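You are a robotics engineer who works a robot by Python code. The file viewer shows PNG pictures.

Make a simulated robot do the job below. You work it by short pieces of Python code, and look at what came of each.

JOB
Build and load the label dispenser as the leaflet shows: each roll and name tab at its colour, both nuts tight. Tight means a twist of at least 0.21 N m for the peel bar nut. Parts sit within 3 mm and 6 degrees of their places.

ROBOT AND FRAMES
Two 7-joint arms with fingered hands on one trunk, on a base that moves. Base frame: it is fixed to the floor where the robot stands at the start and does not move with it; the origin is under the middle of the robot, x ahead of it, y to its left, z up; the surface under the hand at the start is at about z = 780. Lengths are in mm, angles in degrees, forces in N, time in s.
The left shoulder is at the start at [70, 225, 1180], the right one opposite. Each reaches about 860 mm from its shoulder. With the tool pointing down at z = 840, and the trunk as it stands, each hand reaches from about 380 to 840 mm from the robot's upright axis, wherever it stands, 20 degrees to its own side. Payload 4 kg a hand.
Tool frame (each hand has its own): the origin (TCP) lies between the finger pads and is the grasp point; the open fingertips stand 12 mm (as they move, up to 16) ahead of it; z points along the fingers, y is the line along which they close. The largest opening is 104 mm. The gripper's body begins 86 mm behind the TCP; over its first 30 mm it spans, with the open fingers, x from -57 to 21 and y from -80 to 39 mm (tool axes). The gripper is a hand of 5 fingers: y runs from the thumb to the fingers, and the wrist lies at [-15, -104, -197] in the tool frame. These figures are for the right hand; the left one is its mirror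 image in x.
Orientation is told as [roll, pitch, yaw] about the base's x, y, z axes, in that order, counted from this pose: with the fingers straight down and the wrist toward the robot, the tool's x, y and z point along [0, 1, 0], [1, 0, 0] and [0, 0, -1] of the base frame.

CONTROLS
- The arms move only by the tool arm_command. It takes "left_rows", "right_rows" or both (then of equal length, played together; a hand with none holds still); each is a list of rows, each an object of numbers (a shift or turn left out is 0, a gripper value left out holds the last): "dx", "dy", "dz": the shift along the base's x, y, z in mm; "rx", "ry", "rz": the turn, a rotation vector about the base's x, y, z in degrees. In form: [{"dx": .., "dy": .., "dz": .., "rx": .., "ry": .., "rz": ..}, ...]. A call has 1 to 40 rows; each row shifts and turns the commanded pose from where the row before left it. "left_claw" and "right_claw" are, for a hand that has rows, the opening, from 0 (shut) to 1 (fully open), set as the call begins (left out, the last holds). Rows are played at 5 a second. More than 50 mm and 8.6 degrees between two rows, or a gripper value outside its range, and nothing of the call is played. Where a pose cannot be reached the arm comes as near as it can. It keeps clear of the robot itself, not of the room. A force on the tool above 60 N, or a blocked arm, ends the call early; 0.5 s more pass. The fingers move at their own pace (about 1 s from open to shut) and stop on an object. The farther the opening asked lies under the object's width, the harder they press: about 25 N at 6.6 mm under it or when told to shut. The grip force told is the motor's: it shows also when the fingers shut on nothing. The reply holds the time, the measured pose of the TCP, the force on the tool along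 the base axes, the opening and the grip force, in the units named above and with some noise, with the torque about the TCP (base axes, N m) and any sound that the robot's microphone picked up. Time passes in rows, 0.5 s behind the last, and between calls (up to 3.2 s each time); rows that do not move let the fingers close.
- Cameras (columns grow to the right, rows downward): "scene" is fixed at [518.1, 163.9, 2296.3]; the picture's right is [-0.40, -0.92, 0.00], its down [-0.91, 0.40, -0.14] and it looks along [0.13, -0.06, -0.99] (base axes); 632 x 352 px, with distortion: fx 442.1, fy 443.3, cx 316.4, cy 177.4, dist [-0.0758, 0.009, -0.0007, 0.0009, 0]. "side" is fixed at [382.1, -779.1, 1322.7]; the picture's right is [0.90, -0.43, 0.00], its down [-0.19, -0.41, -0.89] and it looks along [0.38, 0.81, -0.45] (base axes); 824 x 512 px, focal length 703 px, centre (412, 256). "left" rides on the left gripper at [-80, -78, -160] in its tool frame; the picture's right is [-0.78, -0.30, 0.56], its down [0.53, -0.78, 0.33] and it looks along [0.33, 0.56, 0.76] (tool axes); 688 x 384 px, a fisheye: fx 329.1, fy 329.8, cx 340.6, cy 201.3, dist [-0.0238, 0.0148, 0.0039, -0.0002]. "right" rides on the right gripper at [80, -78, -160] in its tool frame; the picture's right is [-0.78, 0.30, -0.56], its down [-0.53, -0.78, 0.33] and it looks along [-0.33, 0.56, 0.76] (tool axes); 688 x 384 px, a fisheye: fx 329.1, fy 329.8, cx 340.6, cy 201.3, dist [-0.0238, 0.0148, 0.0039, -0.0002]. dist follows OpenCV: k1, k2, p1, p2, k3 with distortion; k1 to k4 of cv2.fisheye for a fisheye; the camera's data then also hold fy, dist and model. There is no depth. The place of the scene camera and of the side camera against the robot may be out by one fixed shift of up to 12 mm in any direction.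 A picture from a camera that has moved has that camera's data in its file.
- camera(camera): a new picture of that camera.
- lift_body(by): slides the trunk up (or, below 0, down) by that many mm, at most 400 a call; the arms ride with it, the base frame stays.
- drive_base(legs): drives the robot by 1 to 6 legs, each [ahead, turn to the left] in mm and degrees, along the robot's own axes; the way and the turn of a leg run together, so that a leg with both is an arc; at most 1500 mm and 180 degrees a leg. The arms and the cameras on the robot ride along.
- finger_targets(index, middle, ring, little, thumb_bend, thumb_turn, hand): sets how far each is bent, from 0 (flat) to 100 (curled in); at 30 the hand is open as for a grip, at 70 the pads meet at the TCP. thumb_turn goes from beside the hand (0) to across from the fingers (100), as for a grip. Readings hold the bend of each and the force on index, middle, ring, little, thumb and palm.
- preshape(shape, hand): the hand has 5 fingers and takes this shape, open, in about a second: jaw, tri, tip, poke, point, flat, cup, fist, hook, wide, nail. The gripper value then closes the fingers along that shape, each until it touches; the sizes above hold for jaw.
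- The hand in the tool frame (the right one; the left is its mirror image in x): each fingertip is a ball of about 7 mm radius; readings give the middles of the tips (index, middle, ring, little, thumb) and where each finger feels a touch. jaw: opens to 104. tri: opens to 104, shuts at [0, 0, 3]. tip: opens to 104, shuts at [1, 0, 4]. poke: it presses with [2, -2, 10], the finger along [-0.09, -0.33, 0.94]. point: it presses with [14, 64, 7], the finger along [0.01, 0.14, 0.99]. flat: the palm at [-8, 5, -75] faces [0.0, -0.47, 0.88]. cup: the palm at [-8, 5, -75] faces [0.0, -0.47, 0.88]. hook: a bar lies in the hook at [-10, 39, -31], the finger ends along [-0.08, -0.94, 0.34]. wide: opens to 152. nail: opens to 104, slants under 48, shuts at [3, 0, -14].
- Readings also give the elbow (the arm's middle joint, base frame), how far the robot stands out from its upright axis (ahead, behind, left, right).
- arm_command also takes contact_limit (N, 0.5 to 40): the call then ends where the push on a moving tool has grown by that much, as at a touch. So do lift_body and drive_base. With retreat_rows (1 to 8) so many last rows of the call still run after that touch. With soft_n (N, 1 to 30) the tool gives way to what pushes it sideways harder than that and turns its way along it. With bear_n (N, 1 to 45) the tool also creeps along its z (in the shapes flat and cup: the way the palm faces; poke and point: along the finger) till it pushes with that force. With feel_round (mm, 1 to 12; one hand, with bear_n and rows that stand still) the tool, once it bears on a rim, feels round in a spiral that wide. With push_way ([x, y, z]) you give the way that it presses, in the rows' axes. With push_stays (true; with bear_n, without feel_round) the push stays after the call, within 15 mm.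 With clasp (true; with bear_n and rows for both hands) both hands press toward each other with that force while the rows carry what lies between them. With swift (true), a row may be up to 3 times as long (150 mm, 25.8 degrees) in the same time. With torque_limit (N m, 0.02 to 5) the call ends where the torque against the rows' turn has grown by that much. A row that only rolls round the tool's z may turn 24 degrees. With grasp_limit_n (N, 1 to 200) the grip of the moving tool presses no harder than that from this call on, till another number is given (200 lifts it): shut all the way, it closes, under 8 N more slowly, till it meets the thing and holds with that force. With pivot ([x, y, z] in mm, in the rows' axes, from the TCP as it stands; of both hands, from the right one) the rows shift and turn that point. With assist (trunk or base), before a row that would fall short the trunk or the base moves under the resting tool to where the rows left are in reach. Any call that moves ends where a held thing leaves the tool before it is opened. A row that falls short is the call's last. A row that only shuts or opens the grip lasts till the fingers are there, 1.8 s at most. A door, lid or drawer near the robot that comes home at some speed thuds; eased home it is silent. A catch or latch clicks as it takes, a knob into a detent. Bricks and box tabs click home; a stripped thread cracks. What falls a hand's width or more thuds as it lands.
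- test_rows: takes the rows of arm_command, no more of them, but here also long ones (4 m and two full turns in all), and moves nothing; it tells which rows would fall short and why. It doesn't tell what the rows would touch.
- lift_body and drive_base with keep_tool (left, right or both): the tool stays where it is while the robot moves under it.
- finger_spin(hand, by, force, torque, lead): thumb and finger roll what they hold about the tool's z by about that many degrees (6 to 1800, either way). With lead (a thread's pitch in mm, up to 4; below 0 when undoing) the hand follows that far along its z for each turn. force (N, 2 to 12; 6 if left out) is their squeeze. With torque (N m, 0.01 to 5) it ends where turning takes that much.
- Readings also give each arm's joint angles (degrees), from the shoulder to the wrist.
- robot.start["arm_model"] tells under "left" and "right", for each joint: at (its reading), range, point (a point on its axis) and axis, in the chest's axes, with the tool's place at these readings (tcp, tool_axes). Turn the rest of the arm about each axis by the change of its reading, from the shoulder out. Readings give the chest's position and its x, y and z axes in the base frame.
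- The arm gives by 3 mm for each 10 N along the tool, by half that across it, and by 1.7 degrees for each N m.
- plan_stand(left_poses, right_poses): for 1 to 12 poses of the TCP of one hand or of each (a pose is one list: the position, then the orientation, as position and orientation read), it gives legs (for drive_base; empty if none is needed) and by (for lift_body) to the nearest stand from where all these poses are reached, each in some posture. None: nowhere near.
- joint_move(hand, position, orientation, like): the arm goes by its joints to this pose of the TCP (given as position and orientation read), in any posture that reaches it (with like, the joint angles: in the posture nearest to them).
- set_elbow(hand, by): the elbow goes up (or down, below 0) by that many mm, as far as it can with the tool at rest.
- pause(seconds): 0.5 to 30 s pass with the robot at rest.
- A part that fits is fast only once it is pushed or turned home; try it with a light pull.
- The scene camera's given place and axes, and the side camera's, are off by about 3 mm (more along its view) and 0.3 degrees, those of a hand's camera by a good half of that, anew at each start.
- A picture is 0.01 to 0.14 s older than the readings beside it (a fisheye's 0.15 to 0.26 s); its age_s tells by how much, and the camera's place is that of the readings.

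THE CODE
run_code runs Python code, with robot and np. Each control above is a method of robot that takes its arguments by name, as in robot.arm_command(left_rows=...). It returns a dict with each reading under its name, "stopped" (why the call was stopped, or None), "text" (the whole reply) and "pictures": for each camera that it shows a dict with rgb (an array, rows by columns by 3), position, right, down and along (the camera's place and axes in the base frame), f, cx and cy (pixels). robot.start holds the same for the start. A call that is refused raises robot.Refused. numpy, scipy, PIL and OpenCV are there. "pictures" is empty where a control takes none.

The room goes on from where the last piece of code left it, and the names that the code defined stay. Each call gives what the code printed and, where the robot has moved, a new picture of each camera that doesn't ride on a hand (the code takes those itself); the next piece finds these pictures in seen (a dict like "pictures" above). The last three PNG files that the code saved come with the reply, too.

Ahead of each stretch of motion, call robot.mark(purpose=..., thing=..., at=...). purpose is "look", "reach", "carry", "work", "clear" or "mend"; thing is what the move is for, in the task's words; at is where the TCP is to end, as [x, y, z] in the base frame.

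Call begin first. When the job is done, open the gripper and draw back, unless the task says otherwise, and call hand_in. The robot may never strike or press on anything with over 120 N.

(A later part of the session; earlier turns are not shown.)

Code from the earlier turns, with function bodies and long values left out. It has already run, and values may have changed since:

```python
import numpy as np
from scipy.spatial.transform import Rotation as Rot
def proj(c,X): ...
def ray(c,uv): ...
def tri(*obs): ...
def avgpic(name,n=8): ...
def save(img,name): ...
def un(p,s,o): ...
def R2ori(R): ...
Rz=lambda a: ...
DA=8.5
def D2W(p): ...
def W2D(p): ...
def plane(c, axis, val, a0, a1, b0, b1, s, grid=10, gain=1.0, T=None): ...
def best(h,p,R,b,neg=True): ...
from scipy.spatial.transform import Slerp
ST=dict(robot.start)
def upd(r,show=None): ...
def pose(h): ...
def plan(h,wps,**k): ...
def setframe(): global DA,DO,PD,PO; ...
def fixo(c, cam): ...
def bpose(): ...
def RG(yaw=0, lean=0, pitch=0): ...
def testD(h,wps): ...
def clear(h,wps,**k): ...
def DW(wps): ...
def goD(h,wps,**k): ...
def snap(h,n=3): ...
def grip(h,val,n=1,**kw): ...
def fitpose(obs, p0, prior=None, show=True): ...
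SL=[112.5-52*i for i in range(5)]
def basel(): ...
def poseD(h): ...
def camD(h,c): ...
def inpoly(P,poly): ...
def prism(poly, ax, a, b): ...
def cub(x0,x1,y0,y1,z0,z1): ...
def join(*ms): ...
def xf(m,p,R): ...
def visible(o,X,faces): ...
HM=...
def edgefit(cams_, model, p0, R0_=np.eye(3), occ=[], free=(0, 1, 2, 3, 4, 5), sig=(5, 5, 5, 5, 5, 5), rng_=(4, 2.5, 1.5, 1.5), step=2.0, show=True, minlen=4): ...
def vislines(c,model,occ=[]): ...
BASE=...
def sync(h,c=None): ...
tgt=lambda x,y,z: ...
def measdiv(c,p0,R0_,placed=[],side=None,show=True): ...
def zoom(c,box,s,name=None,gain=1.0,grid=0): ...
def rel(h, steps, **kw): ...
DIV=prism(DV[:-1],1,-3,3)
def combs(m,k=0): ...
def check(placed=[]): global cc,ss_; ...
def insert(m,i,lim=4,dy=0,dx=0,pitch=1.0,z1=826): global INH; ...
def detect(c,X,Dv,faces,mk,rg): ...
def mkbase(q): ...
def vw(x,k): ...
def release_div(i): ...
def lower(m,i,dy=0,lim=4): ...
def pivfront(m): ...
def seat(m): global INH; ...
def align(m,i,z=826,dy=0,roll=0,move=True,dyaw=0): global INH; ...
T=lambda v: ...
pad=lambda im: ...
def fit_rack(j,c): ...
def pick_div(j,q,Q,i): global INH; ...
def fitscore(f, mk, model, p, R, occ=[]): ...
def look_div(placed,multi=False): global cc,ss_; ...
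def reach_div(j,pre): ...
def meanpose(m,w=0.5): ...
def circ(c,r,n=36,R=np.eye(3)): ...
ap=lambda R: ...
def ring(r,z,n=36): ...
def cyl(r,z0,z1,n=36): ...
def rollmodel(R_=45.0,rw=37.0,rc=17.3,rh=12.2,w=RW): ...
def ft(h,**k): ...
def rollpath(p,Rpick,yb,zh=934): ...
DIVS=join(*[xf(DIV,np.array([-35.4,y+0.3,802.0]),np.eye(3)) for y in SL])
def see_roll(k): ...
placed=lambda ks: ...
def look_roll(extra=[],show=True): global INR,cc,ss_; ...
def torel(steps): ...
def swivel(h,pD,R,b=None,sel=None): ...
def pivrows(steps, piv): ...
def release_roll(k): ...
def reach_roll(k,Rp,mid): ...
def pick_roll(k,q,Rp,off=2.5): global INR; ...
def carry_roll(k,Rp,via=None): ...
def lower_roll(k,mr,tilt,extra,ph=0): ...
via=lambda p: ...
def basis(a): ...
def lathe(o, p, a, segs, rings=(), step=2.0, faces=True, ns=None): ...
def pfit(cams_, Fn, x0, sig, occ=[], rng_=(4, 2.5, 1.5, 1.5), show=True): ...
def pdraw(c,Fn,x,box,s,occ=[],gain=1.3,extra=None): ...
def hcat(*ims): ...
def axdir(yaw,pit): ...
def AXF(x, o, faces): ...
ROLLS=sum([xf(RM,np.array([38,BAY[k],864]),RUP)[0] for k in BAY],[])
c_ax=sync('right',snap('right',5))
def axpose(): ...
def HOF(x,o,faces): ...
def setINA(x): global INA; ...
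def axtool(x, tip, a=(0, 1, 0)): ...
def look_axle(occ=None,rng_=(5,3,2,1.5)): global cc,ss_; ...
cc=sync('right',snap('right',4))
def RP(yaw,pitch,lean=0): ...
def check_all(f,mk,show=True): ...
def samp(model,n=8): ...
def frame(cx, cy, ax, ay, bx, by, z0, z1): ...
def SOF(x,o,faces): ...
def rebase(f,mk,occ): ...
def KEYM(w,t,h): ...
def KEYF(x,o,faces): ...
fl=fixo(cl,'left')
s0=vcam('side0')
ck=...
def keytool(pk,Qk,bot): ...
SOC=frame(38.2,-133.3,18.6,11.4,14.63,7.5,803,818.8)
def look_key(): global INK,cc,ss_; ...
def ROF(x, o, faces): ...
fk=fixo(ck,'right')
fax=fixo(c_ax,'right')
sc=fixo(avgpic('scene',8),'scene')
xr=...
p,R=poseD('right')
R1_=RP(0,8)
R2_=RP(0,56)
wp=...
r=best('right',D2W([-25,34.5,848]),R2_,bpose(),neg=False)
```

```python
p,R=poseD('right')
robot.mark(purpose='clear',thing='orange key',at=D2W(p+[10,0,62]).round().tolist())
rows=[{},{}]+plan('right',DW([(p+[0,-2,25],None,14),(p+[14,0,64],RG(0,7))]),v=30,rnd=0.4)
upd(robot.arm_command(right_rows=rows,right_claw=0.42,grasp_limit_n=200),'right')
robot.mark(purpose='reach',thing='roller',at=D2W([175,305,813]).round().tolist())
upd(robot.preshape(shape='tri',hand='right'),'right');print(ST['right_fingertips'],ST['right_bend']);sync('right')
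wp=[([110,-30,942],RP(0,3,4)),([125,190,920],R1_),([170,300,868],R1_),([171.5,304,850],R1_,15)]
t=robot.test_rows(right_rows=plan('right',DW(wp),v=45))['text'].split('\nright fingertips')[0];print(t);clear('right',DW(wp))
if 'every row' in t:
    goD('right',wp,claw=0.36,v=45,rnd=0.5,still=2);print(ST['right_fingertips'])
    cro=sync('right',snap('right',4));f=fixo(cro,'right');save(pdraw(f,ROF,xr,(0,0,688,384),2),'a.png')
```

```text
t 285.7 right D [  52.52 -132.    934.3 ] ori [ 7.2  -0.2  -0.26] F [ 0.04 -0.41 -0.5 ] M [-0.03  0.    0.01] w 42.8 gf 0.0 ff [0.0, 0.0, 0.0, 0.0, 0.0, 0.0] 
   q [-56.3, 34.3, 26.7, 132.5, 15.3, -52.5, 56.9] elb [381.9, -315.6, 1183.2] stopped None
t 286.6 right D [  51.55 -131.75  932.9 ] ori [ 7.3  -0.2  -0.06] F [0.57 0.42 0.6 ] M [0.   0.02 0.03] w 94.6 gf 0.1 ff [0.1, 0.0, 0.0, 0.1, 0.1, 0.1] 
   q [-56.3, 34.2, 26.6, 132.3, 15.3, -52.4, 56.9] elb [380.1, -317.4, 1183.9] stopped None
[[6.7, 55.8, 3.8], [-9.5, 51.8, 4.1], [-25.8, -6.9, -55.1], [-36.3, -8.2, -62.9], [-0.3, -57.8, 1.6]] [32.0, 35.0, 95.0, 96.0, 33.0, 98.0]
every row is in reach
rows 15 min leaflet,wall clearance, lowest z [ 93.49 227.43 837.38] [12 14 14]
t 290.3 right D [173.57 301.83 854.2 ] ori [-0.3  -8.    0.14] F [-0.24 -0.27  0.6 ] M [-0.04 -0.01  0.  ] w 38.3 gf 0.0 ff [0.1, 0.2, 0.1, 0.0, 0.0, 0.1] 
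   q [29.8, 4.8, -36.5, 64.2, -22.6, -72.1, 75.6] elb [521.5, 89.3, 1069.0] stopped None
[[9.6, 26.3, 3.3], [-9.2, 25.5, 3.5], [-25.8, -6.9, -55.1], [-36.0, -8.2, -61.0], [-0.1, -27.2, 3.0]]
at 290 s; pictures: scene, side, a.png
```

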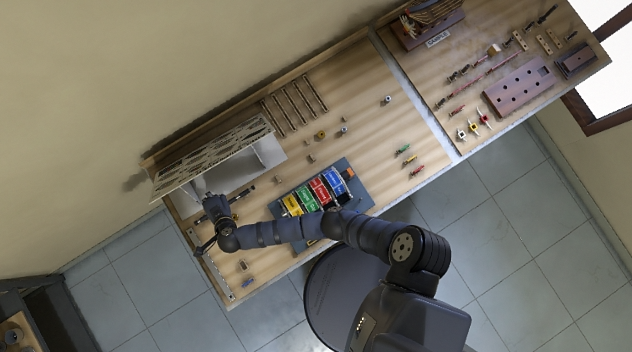

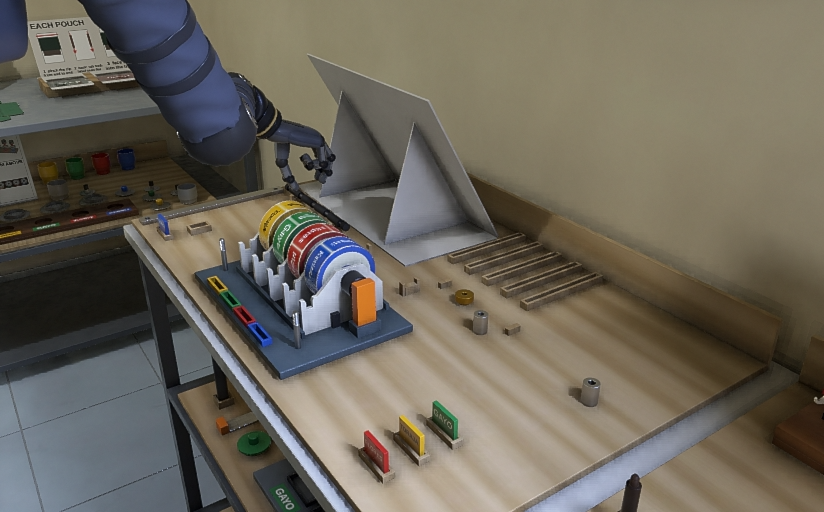

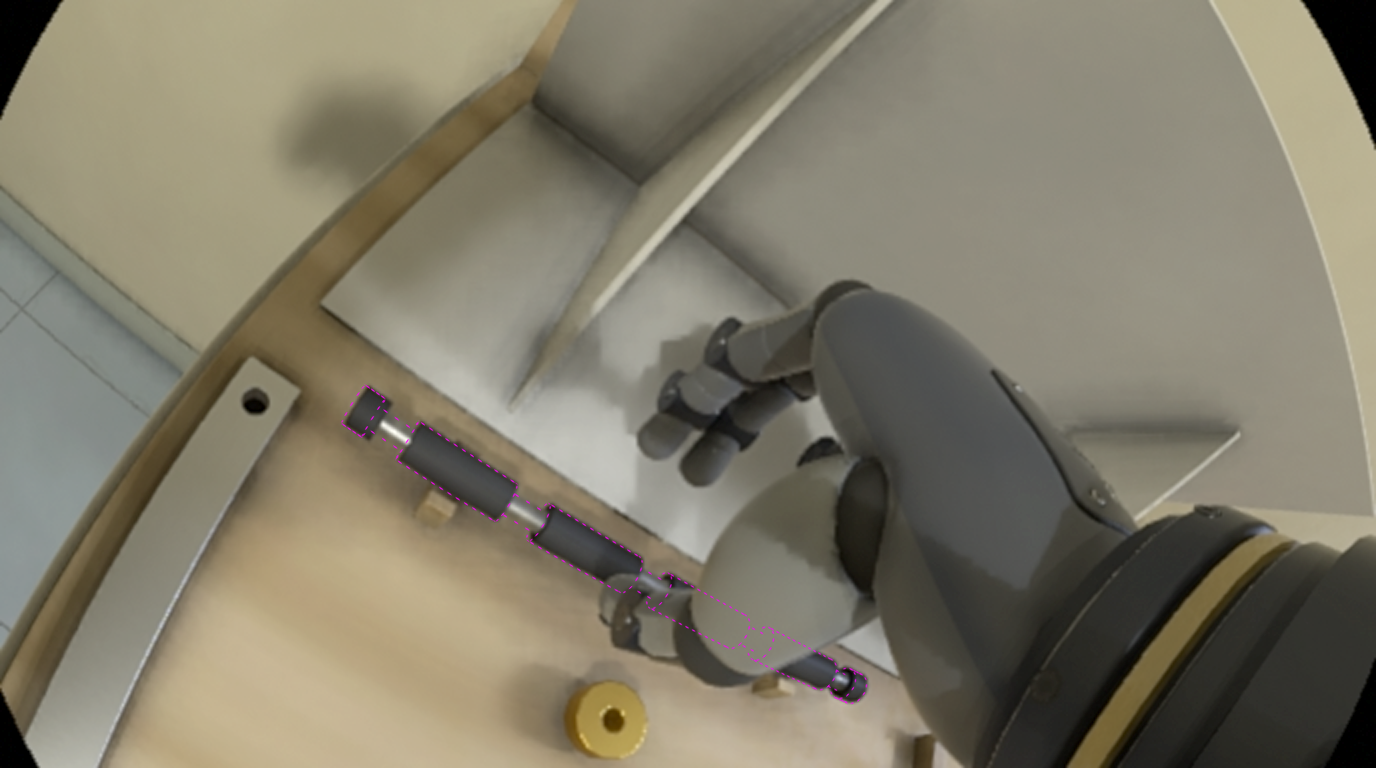

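```python
HM['tri']=np.array([(688,262),(570,258),(520,200),(470,150),(425,135),(400,150),(355,158),(315,210),(325,240),(365,250),(345,282),(297,283),(295,325),(340,338),(375,345),(400,325),(436,303),(452,345),(480,384),(688,384)],float)
xr2=pfit([(f,HM['tri'],1)],ROF,xr,[2,2,.7,1,.2,.3,0,.5,.5],rng_=(2.5,1.5,1.5))
a=axdir(xr2[3],xr2[4]);g=xr2[:3]+a*26-(Rz(-DA)@R1_)@[0,0,2.8]
goD('right',[(g+[-1,0,16],R1_,14),(g,R1_,10)],rnd=0.4,still=1,show=False)
grip('right',0.0,grasp_limit_n=13);print(ST['right_touch'])
sync('right');p,R=poseD('right');INO=(R.T@(xr2[:3]-p),R.T@a)
robot.mark(purpose='carry',thing='roller',at=D2W([-25,34.5,848]).round().tolist())
def ropose():
    p,R=poseD('right');a=R@INO[1];return np.r_[p+R@INO[0],np.degrees(np.arctan2(-a[0],a[1])),np.degrees(np.arcsin(a[2])),xr2[5:]]
def setINO(x):
    global INO
    p,R=poseD('right');INO=(R.T@(x[:3]-p),R.T@axdir(x[3],x[4]))
goD('right',[(p+[0,0,14],None,8),(p+[-6,0,36],None,16)],rnd=0.3,still=3);print(ST['right_mean force'],ST['right_fingertips'],ST['right_touch'])
HM['tric']=np.array([(688,262),(570,258),(520,200),(470,150),(425,135),(400,150),(355,170),(312,232),(322,252),(352,265),(345,272),(305,262),(298,290),(335,315),(360,335),(400,325),(436,303),(452,345),(480,384),(688,384)],float)
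c=sync('right',snap('right',4));f=fixo(c,'right');sd=fixo(avgpic('side',4),'side')
x1=pfit([(f,HM['tric'],1),(sd,None,.5)],ROF,ropose(),[2,2,2,3,3,0,0,0,0],occ=ROLLS,rng_=(6,4,2.5,1.5))
save(hcat(pdraw(f,ROF,x1,(150,130,490,384),2.6),pdraw(sd,ROF,x1,(265,140,365,240),6)),'a.png')
```

```text
pfit [175.61 278.3  809.98  -0.34  -0.05   7.38   4.    13.45   7.58] n [132] mad 0.16
t 293.6 right D [175.08 305.04 811.  ] ori [-0.3  -8.    0.24] F [-0.11 -0.08 -1.  ] M [-0.01  0.01  0.02] w 9.1 gf 12.5 ff [5.6, 5.7, 0.0, 0.0, 10.4, 0.1] 
   q [31.0, 2.4, -37.1, 53.1, -25.2, -64.6, 80.6] elb [514.4, 105.0, 1073.8] stopped None
  tips [[7.9, 9.3, 3.7], [-9.0, 10.1, 3.7], [-25.3, -7.4, -60.4], [-35.9, -7.1, -66.7], [-0.1, -12.5, 2.1]]
[[7.9, 4.7, 2.7], [-8.4, 5.1, 2.2], None, None, [0.7, -7.9, -0.3]]
t 295.2 right D [171.23 304.32 846.7 ] ori [-0.3  -8.    0.14] F [-0.17  0.23 -1.7 ] M [ 0.04 -0.01 -0.02] w 8.6 gf 12.9 ff [6.5, 5.5, 0.1, 0.0, 11.0, 0.0] 
   q [30.2, 4.6, -37.5, 62.9, -22.5, -71.6, 76.9] elb [522.4, 91.2, 1070.6] stopped None
[-0.31, -0.29, -1.04] [[8.8, 8.8, 4.0], [-9.0, 10.1, 3.7], [-24.9, -4.7, -65.3], [-37.2, -6.2, -71.4], [-0.1, -12.5, 2.1]] [[9.0, 4.7, 1.6], [-9.0, 4.9, 1.8], None, None, [0.5, -8.6, 0.1]]
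pfit [167.93 277.86 846.65   0.1    2.41   7.38   4.    13.45   7.58] n [109, 190] mad 0.17
at 295 s; pictures: scene, side, a.png
```

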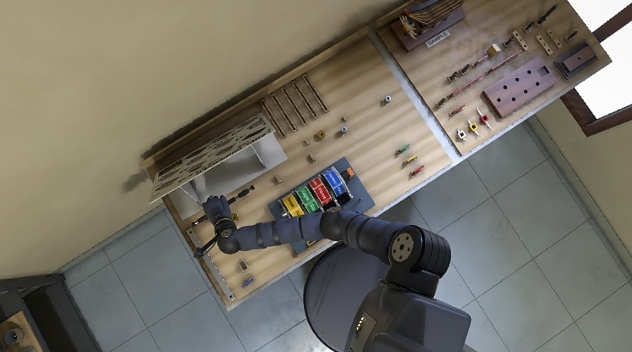

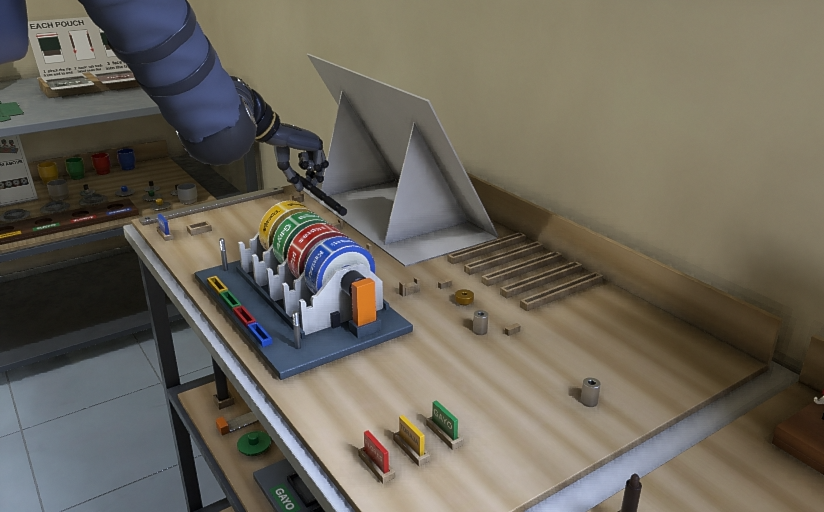

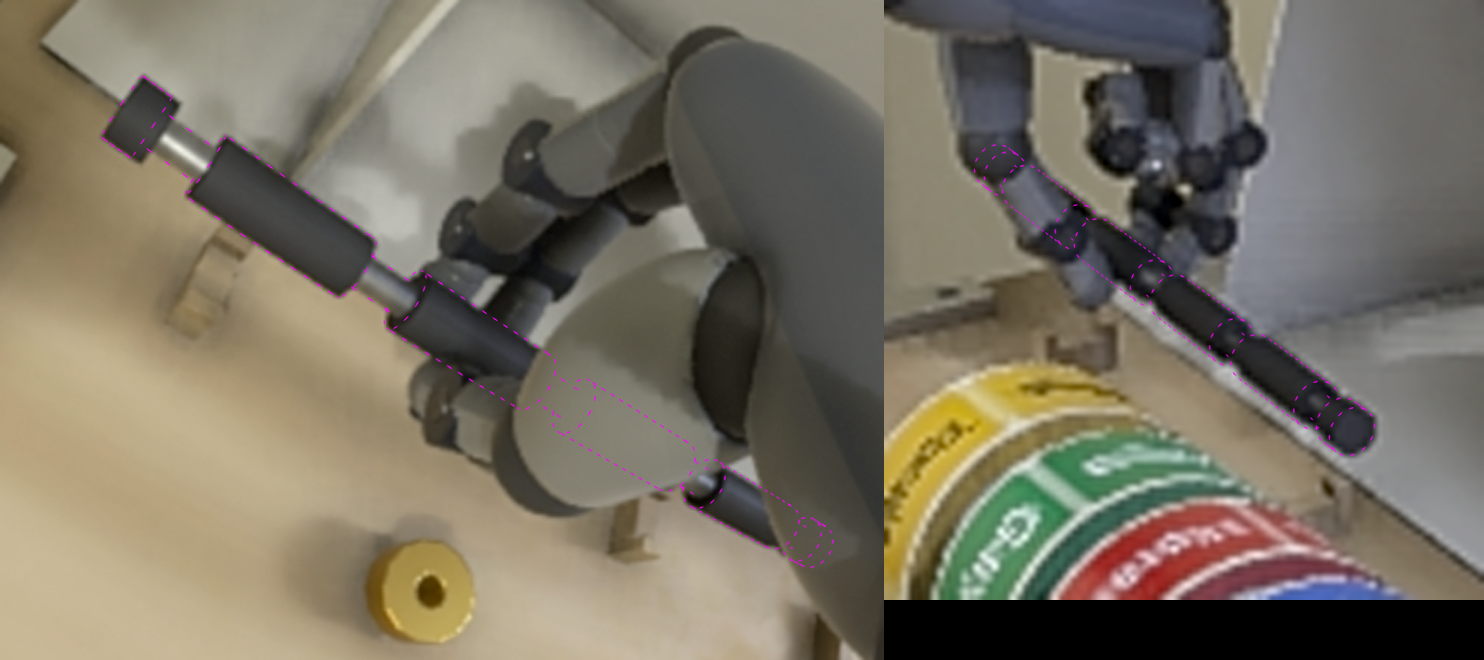

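```python
setINO(x1);p,R=poseD('right');o=W2D(sd['position']);rc=(x1[:3]+axdir(x1[3],x1[4])*26-p)@R;print('roller in tool',rc)
TH=[]
for nm,uv,r_ in [('tip',(1091,284),7),('IP',(1052,238),8.5),('MCP',(993,152),10.5),('base',(985,70),13)]:
    d=Rz(-DA)@ray(sd,un((uv[0]-884,uv[1]),6,(265,140)));ot=(o-p)@R;dt=d@R;X=ot+dt*(0-ot[0])/dt[0];print(nm,X);TH.append((X,r_))
for th in (56,60,64,68):
    Rr=Rz(-DA)@RP(0,th);c0=np.array([-24,34.5,846.5])
    print(th,[(round(float((c0+Rr@(X-rc))[0])),round(float((c0+Rr@(X-rc))[2]-r_))) for X,r_ in TH+[(np.array([0,-80,-100.]),0)]],[round(float(np.linalg.norm((np.array([-24,0,z])+Rr@(np.array([0,9.5,3.8])-rc*[0,1,1])-[37.8,0,864.6])[[0,2]])-52),1) for z in (864,858,852,846.5)])
```

```text
roller in tool [-0.64 -1.15 -0.83]
tip [  0.   -12.9    2.91]
IP [  0.   -22.15 -16.27]
MCP [  0.   -34.59 -49.55]
base [  0.   -31.24 -75.22]
56 [(-27, 828), (-49, 829), (-83, 836), (-102, 850), (-150, 837)] [0.3, 0.0, 0.4, 1.3]
60 [(-27, 827), (-48, 828), (-83, 831), (-103, 845), (-149, 828)] [0.8, 0.5, 0.8, 1.6]
64 [(-26, 827), (-47, 826), (-82, 827), (-104, 839), (-148, 819)] [1.4, 1.0, 1.2, 2.0]
68 [(-25, 827), (-46, 824), (-82, 823), (-104, 833), (-145, 811)] [2.0, 1.5, 1.7, 2.4]
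at 295 s; pictures: none, as the robot has not moved
```

```python
def rotool(x,cen,Rpre=np.eye(3)):
    p,R=poseD('right');a0=Rpre@axdir(x[3],x[4]);dR=Rot.align_vectors([[0,1,0]],[a0])[0].as_matrix()@Rpre
    return np.array(cen,float)+dR@(p-x[:3]),Rz(DA)@dR@R
pt,Rt=rotool(x1,[-28,8.7,870],Rot.from_euler('y',-53,degrees=True).as_matrix());print(pt,R2ori(Rz(-DA)@Rt))
sl=Slerp([0,1],Rot.from_matrix([pose('right')[1],Rt]))
wp=[([80,280,905],sl(.3).as_matrix()),([-25,160,938],sl(.7).as_matrix()),(pt+[-14,10,38],Rt),(pt+[-3,0,8],Rt,20),(pt,Rt,8)]
t=robot.test_rows(right_rows=plan('right',DW(wp+[(pt+[4,0,-24],Rt)]),v=35))['text'].split('\nright fingertips')[0];print(t)
def look_roller():
    global cc,ss_,sc_
    cc=sync('right',snap('right',4));f=fixo(cc,'right');ss_=avgpic('side',4);sd=fixo(ss_,'side');sc_=avgpic('scene',8);sc=fixo(sc_,'scene')
    DVS=join(*[xf(DIV,np.array([-36.3,y+0.2,802.6]),np.eye(3)) for y in SL]);cams_=[];x0=ropose()
    for c,mk,fr in [(f,HM['tric'],(0,1,2)),(sd,None,(0,1))]:
        pb,_=edgefit([(c,mk,1)],join(BASE,DVS),[0,0,0],occ=ROLLS+ROF(x0,W2D(c['position']),True)[2],free=fr,sig=(1.5,2,1.5,1,1,.3),rng_=(3,2,1.5),show=False);g=dict(c);g['position']=c['position']-Rz(DA)@pb;cams_.append((g,mk,1));print('cam shift',pb)
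        if c is f: pb0=pb
    x0[:3]-=pb0
    x=pfit(cams_,ROF,x0,[2,2,2,3,3,0,0,0,0],occ=ROLLS+DVS[0],rng_=(6,4,2.5,1.5,1.5));a=axdir(x[3],x[4]);print('necks L',x[:3]+a*104,'R',x[:3]-a*104)
    y=x.copy();y[:3]+=pb0;setINO(y)
    ex=lambda c:vislines(c,DVS,ROLLS)
    save(pdraw(cams_[0][0],ROF,x,(120,110,500,384),3.4,occ=ROLLS+DVS[0],extra=ex(cams_[0][0])),'a.png')
    save(hcat(pdraw(cams_[1][0],ROF,x,(215,205,345,335),6,occ=ROLLS+DVS[0],extra=ex(cams_[1][0])),pdraw(sc,ROF,x,(280,180,360,245),8)),'b.png');return x,y
if 'every row' in t:
    goD('right',wp,v=35,rnd=0.45,still=3);print(ST['right_mean force'],ST['right_touch']);x1,y1=look_roller()
```

```text
[-26.7   35.33 870.59] [ -3.32 -61.03   0.84]
every row is in reach
t 298.9 right D [-31.19  47.13 876.6 ] ori [ -3.   -62.5    4.54] F [-3.97 18.03  8.8 ] M [-0.28 -0.73  1.88] w 2.5 gf 12.6 ff [0.0, 40.9, 0.1, 0.0, 10.3, 7.6] 
   q [-19.0, 22.5, -51.7, 88.5, -99.4, -96.2, 118.8] elb [408.0, -169.9, 1050.9] stopped None
[-7.21, 16.72, 8.93] [None, [-8.3, 19.4, 5.1], None, None, [11.7, -17.5, -85.1]]
cam shift [ 1.54 -1.01 -1.53]
cam shift [1.15 0.24 0.  ]
pfit [-32.24  22.56 879.84   5.13  -0.91   7.38   4.    13.45   7.58] n [28, 177] mad 0.58
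necks L [-41.54 126.14 878.18] R [-22.94 -81.02 881.49]
at 299 s; pictures: scene, side, a.png, b.png
```

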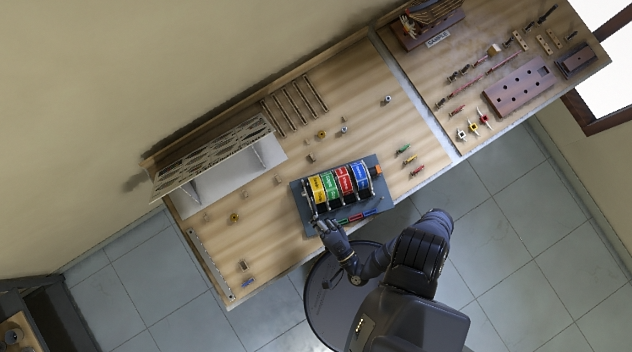

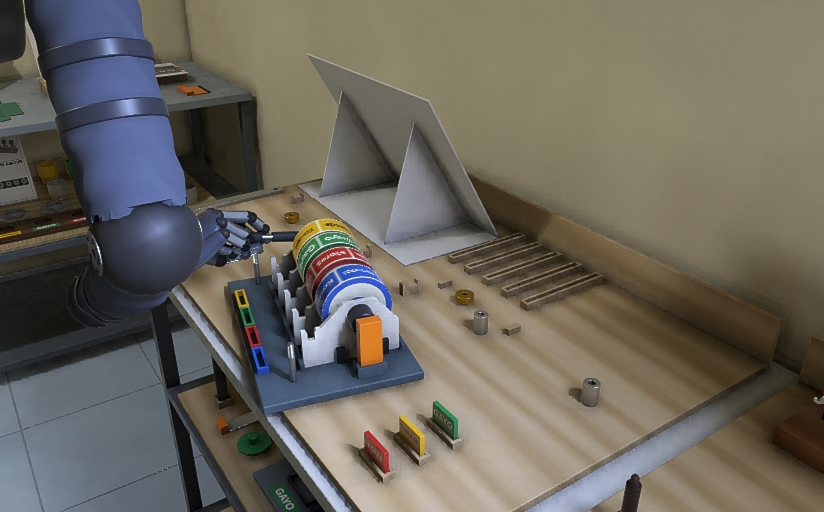

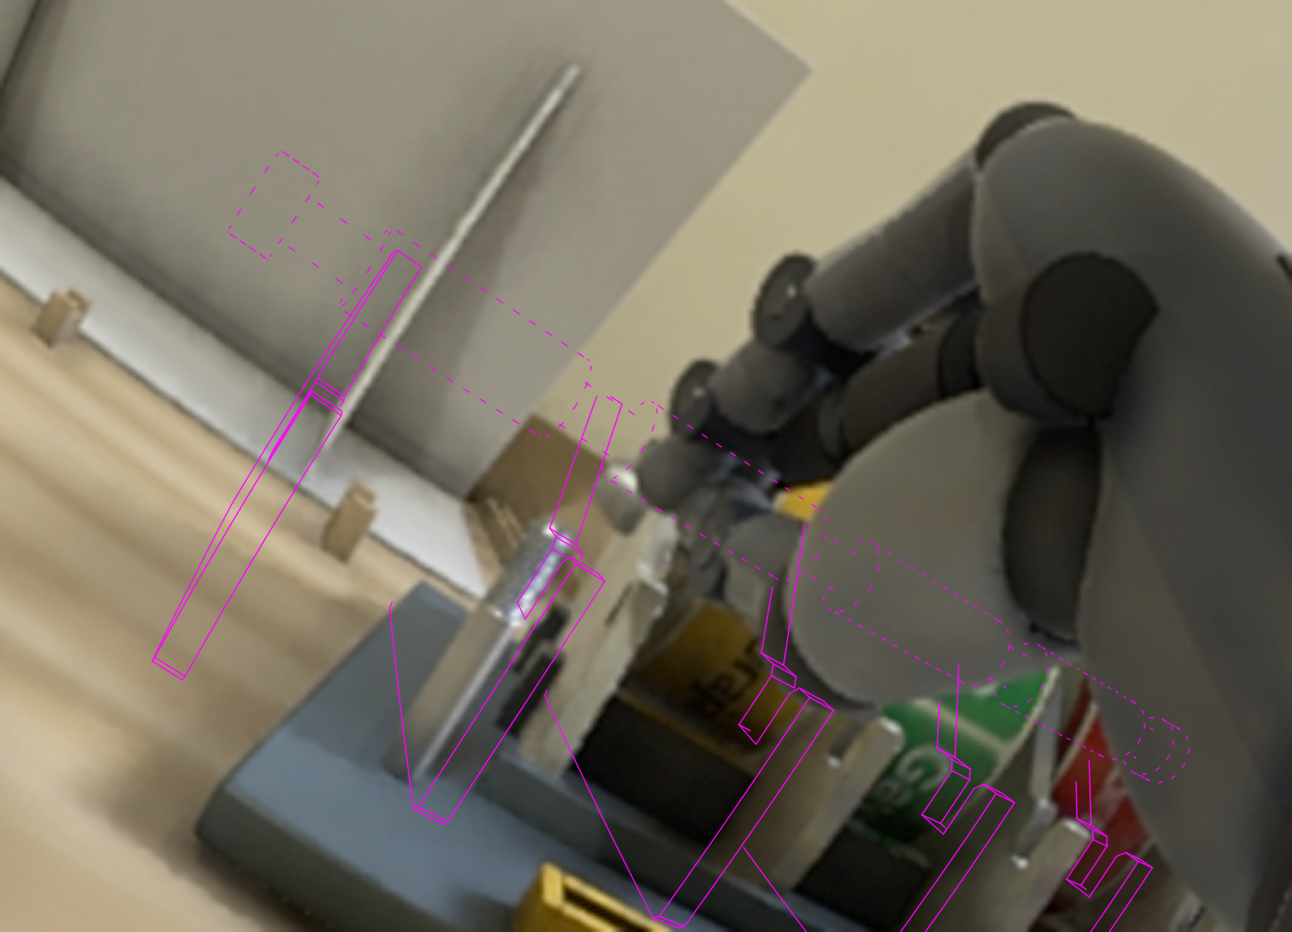

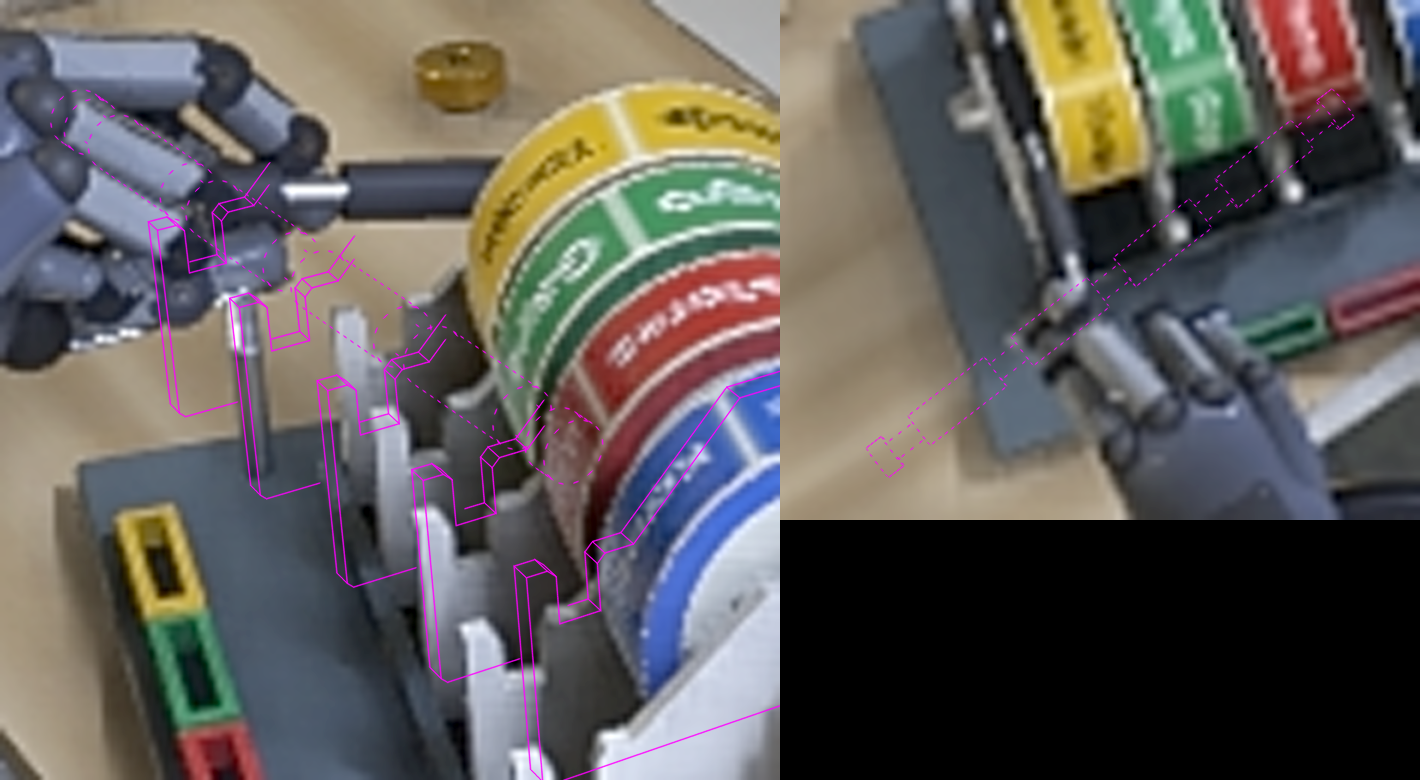

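```python
print({k:ST[k] for k in ST if k.startswith('right_')});print([ (k,ST[k]) for k in ST if 'sound' in k or 'micro' in k])
sd=fixo(avgpic('side',10),'side');sc=fixo(avgpic('scene',12),'scene');cr2=sync('right',snap('right',6));f=fixo(cr2,'right');cl2=snap('left',4)
save(zoom(sd,(170,180,440,420),4.6,gain=1.3),'a.png');save(plane(sc,'z',830,-160,200,-220,220,3,grid=20,gain=1.3),'b.png');save(zoom(f,(0,0,688,384),2,gain=1.4),'c.png')
```

```text
{'right_position': [564.1350540742759, 137.50406846933984, 875.5292863346749], 'right_orientation': [-3.1194443628087805, -62.56675281026789, 13.486623028580775], 'right_ft_force': [-6.7, 17.2, 8.8], 'right_moment': [-0.16, -0.76, 1.88], 'right_grip_width': 2.5, 'right_grip_force': 12.6, 'right_shape': 'tri', 'right_bend': [71.0, 61.0, 100.0, 100.0, 73.0, 100.0], 'right_finger forces': [0.0, 40.9, 0.1, 0.0, 10.3, 7.6], 'right_fingertips': [[7.9, 3.0, 2.3], [-5.4, 14.7, 5.5], [-24.4, -3.7, -67.0], [-37.2, -6.2, -71.4], [-0.9, -0.8, -1.1]], 'right_joint angles': [-19.0, 22.5, -51.7, 88.5, -99.4, -96.2, 118.8], 'right_elbow': [408.0, -169.9, 1050.9], 'right_mean force': [-7.21, 16.72, 8.93], 'right_touch': [None, [-8.3, 19.4, 5.1], None, None, [11.7, -17.5, -85.1]]}
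[]
at 299 s; pictures: a.png, b.png, c.png
```

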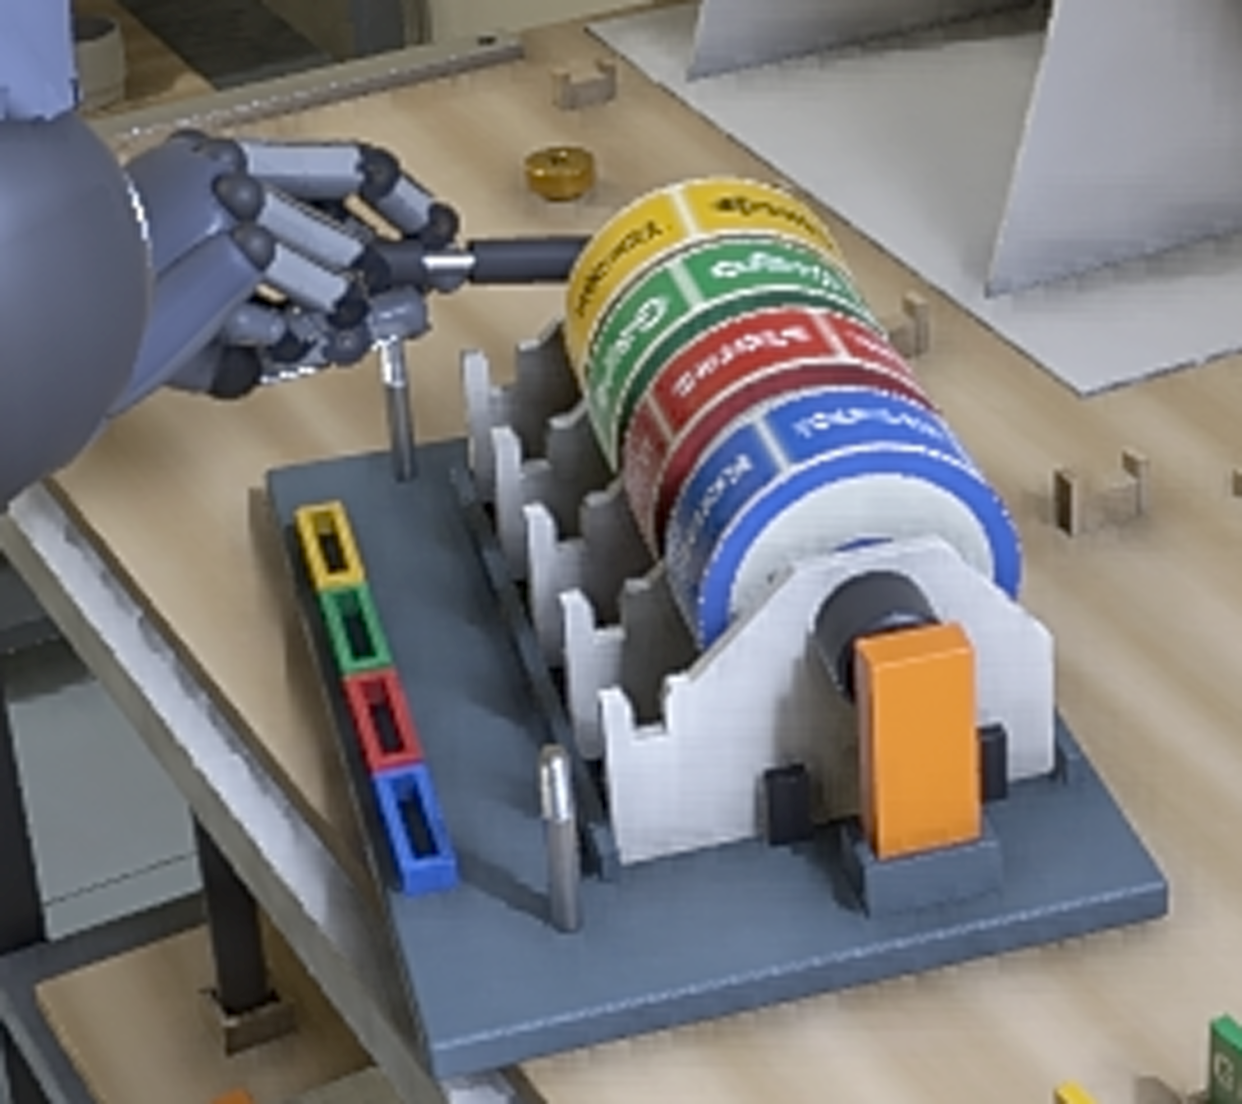

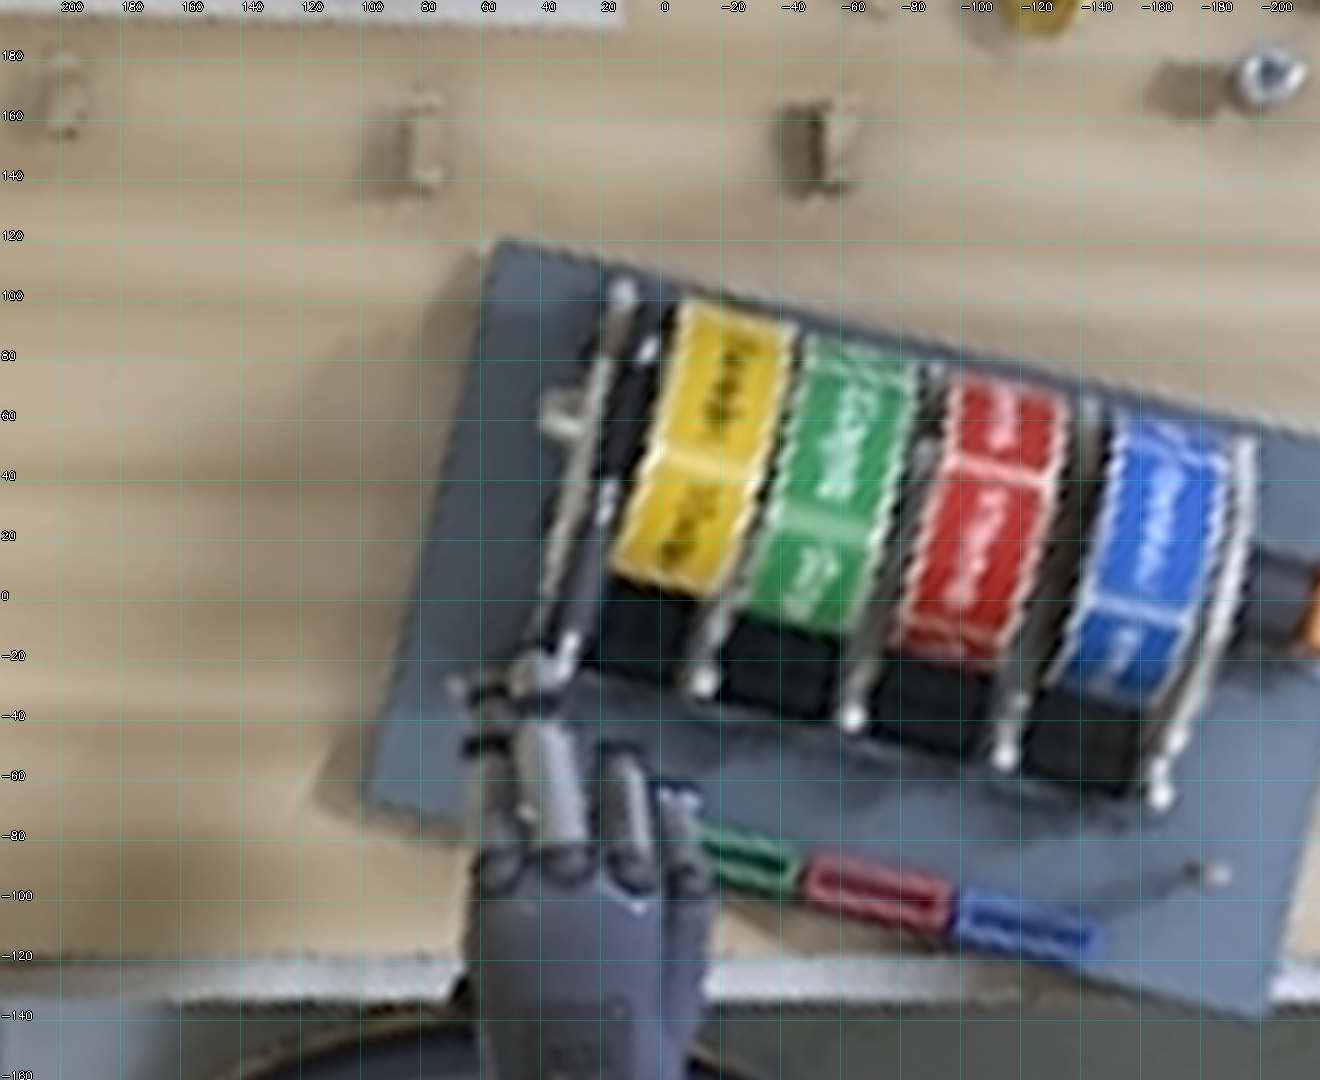

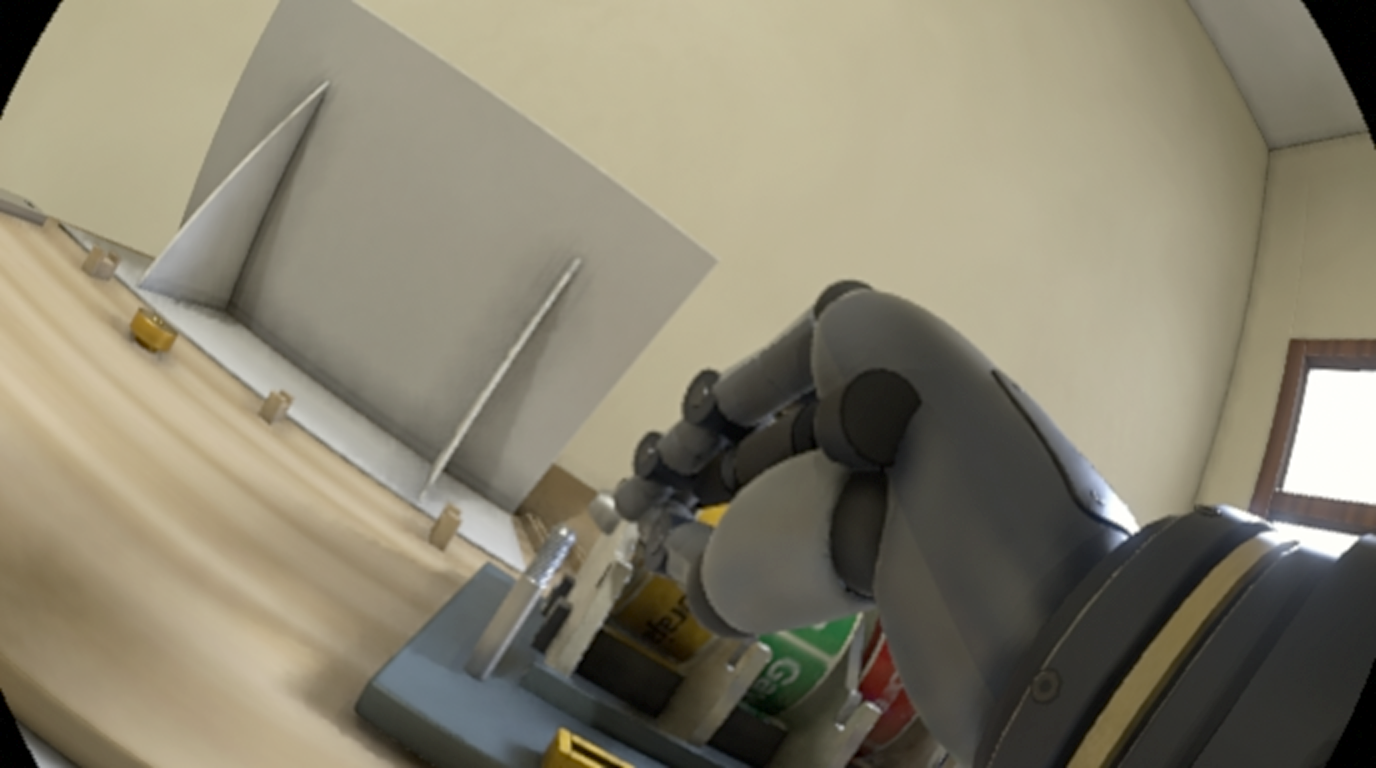

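```python
print(len(BASE[0]),len(BASE[1]),{k:PD[k].round(1).tolist() for k in ['FL','FR','BL','BR']})
PLATE=cub(PD['FL'][0],PD['BL'][0],PD['FR'][1],PD['FL'][1],795,803)
def RF(x,o,faces):
    a=np.array([np.cos(np.radians(x[3]))*np.cos(np.radians(x[4])),np.sin(np.radians(x[3]))*np.cos(np.radians(x[4])),np.sin(np.radians(x[4]))])
    y=np.r_[x[:3],np.degrees(np.arctan2(-a[0],a[1])),0,xr2[5:]]
    r,rn,ln,lc=xr2[5:9];segs=[];rings=[];N=[-104,-52,0,52,104]
    for a_,b in zip(N[:-1],N[1:]): segs.append((a_+ln/2,b-ln/2,r,r,12));rings+=[(a_+ln/2,r,12),(b-ln/2,r,12)]
    for a_ in N: segs.append((a_-ln/2,a_+ln/2,rn,rn,3))
    segs+=[(104+ln/2,104+ln/2+lc,r,r,4),(-104-ln/2-lc,-104-ln/2,r,r,4)];rings+=[(s*(104+ln/2+d),r,12) for s in(1,-1) for d in(0,lc)]
    return lathe(o,x[:3],a,segs,rings,faces=faces)
S_=lambda u:un(u,4.6,(170,180))
obs=[(sd,PD['FL'],S_((270,472))),(sd,PD['FR'],S_((432,1050))),(sd,PD['BR'],S_((1166,880))),(sd,[-55.7,135.6,858.6],S_((390,340))),(sd,[-55.9,-118.3,858.6],S_((554,752))),(f,[-55.7,135.6,858.6],un((563,535),2,(0,0))),(f,PD['BL'],un((487,563),2,(0,0))),(f,PD['FL'],un((372,682),2,(0,0)))]
pB,RB=fitpose([(c,np.array(m_)-[0,0,803],u) for c,m_,u in obs],[0,-70,803])
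M0=xf(join(BASE,PLATE,SOC),np.array([0,0,-803.]),np.eye(3))
pB,RB=edgefit([(sd,None,1),(sc,None,1),(f,HM['tric'],1)],M0,pB,RB,occ=[(F-[0,0,803])@RB.T+pB for F in ROLLS+DIVS[0]],rng_=(3,2,1.5))
nk=W2D(tri((sd,S_((448,264))),(sc,proj(sc,D2W([-18,31,830]))[0]))[0]);cap=W2D(f['position']+ray(f,un((882,412),2,(0,0)))*105);print('neck',nk,'cap',cap)
p,R=poseD('right');print('neck in tool',(nk-p)@R)
o=W2D(f['position']);d=Rz(-DA)@ray(f,un((882,412),2,(0,0)));ts=np.linspace(40,150,1101);k=np.argmin(abs(np.linalg.norm(o+ts[:,None]*d-nk,axis=1)-118));cap=o+ts[k]*d;print(cap,ts[k],(cap-p)@R)
a=(nk-cap)/np.linalg.norm(nk-cap);x0=np.r_[nk,np.degrees(np.arctan2(a[1],a[0])),np.degrees(np.arcsin(a[2]))];print(x0)
RO2=[(F-[0,0,803])@RB.T+pB for F in ROLLS]
save(hcat(pdraw(sd,RF,x0,(180,190,380,300),4.5,extra=vislines(sd,xf(M0,pB,RB),RO2)),pdraw(sc,RF,x0,(285,160,350,250),6)),'a.png');save(pdraw(f,RF,x0,(170,130,500,384),3.5,extra=vislines(f,xf(M0,pB,RB),RO2)),'b.png')
```

```text
108 216 {'FL': [-97.7, 156.4, 803.4], 'FR': [-97.7, -156.4, 803.4], 'BL': [97.7, 157.7, 803.5], 'BR': [97.7, -157.7, 803.6]}
pose [ -8.36 -77.51 802.45  -0.08  -0.37 -14.05] res [ 0.6  0.7  0.4 -0.1  0.3  1.3  0.7 -1.8 -0.7 -0.4  1.2 -2.  -0.1 -0.1 -1.3  1.6]
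fit [ -8.78 -76.59 803.61] rot [  0.69  -0.78 -13.84] d [-0.42  0.92  1.17  0.71 -0.5   0.21] n [1441, 1418, 416] mad 0.56
neck [-21.72  33.46 893.13] cap [-130.47   63.03  909.05]
neck in tool [-13.2   20.     1.05]
[-134.37   65.61  907.59] 100.1 [  22.22  -17.7  -105.05]
[-21.72  33.46 893.13 -15.93  -7.04]
at 299 s; pictures: a.png, b.png
```

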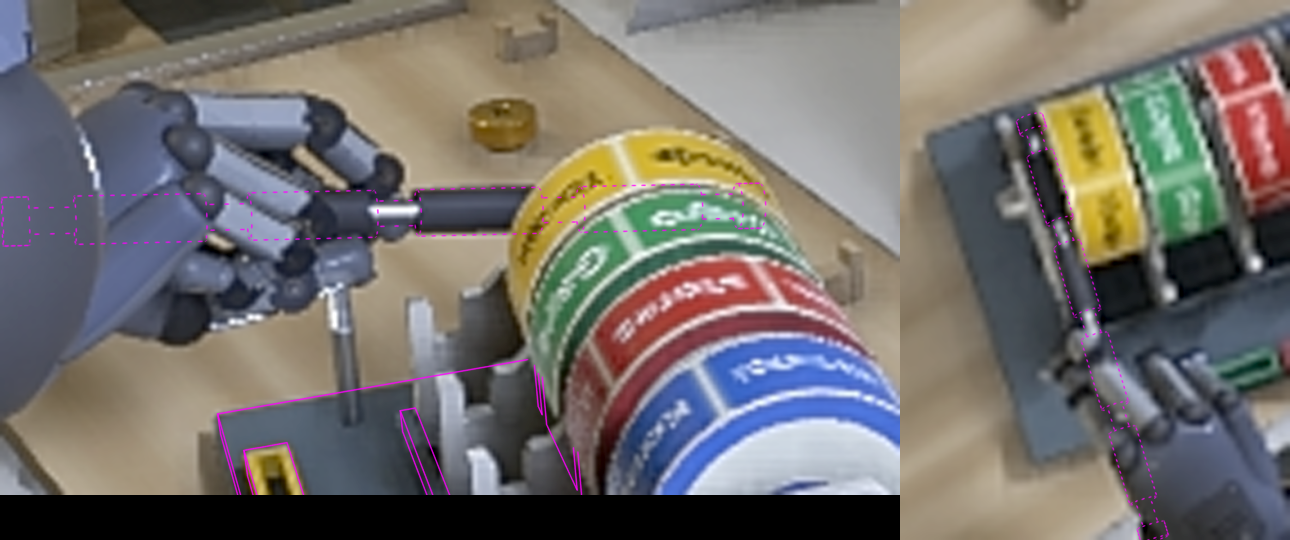

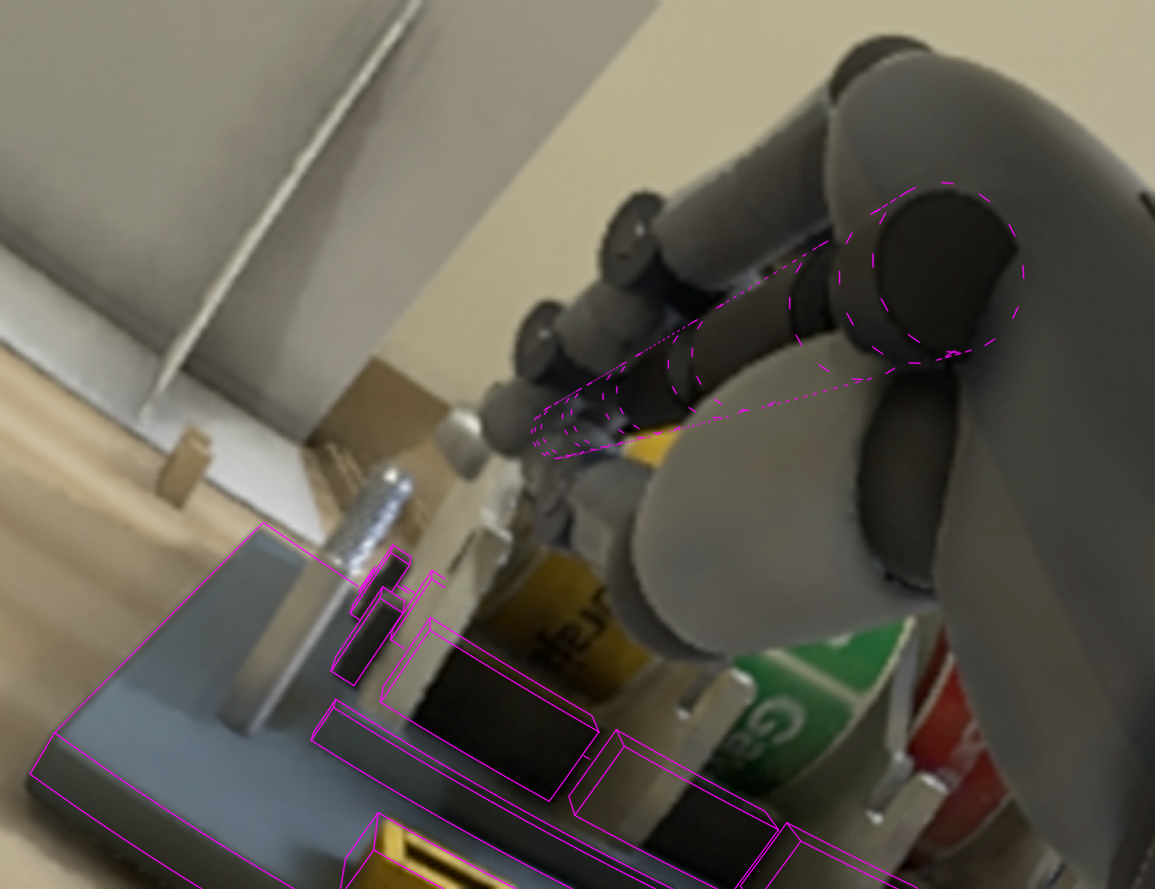

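```python
robot.mark(purpose='mend',thing='roller',at=D2W([-30,45,876]).round().tolist())
r=rel('right',[(-0.7,1.7,1.0,0,-0.2,0.5)]*5+[(0,0,0)]*3);print(np.array(ST['right_mean force'])@Rz(DA),ST['right_fingertips'],ST['right_touch'])
sd=fixo(avgpic('side',6),'side');sc=fixo(avgpic('scene',10),'scene');f=fixo(sync('right',snap('right',4)),'right')
save(hcat(pdraw(sd,RF,x0,(180,190,380,300),4.5),pdraw(sc,RF,x0,(285,160,350,250),6)),'a.png');save(pdraw(f,RF,x0,(170,130,500,384),3),'b.png')
RL=RG(-106,0);print(poseD('left')[0],best('left',D2W([-2.6,28,893]),RL,bpose(),neg=False))
testD('left',[([-120,380,1130],RG(-30)),([-20,120,1020],RG(-95)),([-2.6,28,950],RL),([-2.6,28,893],RL)])
```

```text
t 300.6 right D [-30.49  49.04 878.8 ] ori [ -3.1  -62.7    5.94] F [2.16 9.99 3.3 ] M [-0.17 -0.43  1.26] w 2.3 gf 13.1 ff [0.1, 24.4, 0.1, 0.0, 10.1, 4.8] 
   q [-18.9, 23.0, -52.2, 89.0, -99.9, -95.7, 118.5] elb [411.9, -170.8, 1051.0] stopped None
[2.37 9.29 3.09] [[7.9, 3.0, 2.3], [-7.2, 14.2, 6.0], [-24.4, -3.7, -67.0], [-37.2, -6.2, -71.4], [-0.9, -0.8, -1.1]] [None, [-9.9, 19.2, 3.5], None, None, [12.7, -17.2, -85.6]]
[-187.71  602.05 1258.6 ] (np.float64(-5.997139464795282), np.float64(622.022637826046), array([ 53.1 , -29.  , -89.31,  35.29,  93.84, -69.25, -87.14]), array([ 342.91,  322.87, 1180.18]))
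left hand would fall short: row 3, 4 (row 3: the arm would meet the robot's body; short by 32.0 mm and 3.0 degrees; no clear posture reaches the last pose from here; it does with the tool turned by [-2.0, -15.0, 0.0] degrees about the base axes; with assist the robot looks for a place from which the rows are in reach)
at 301 s; pictures: scene, side, a.png, b.png
```

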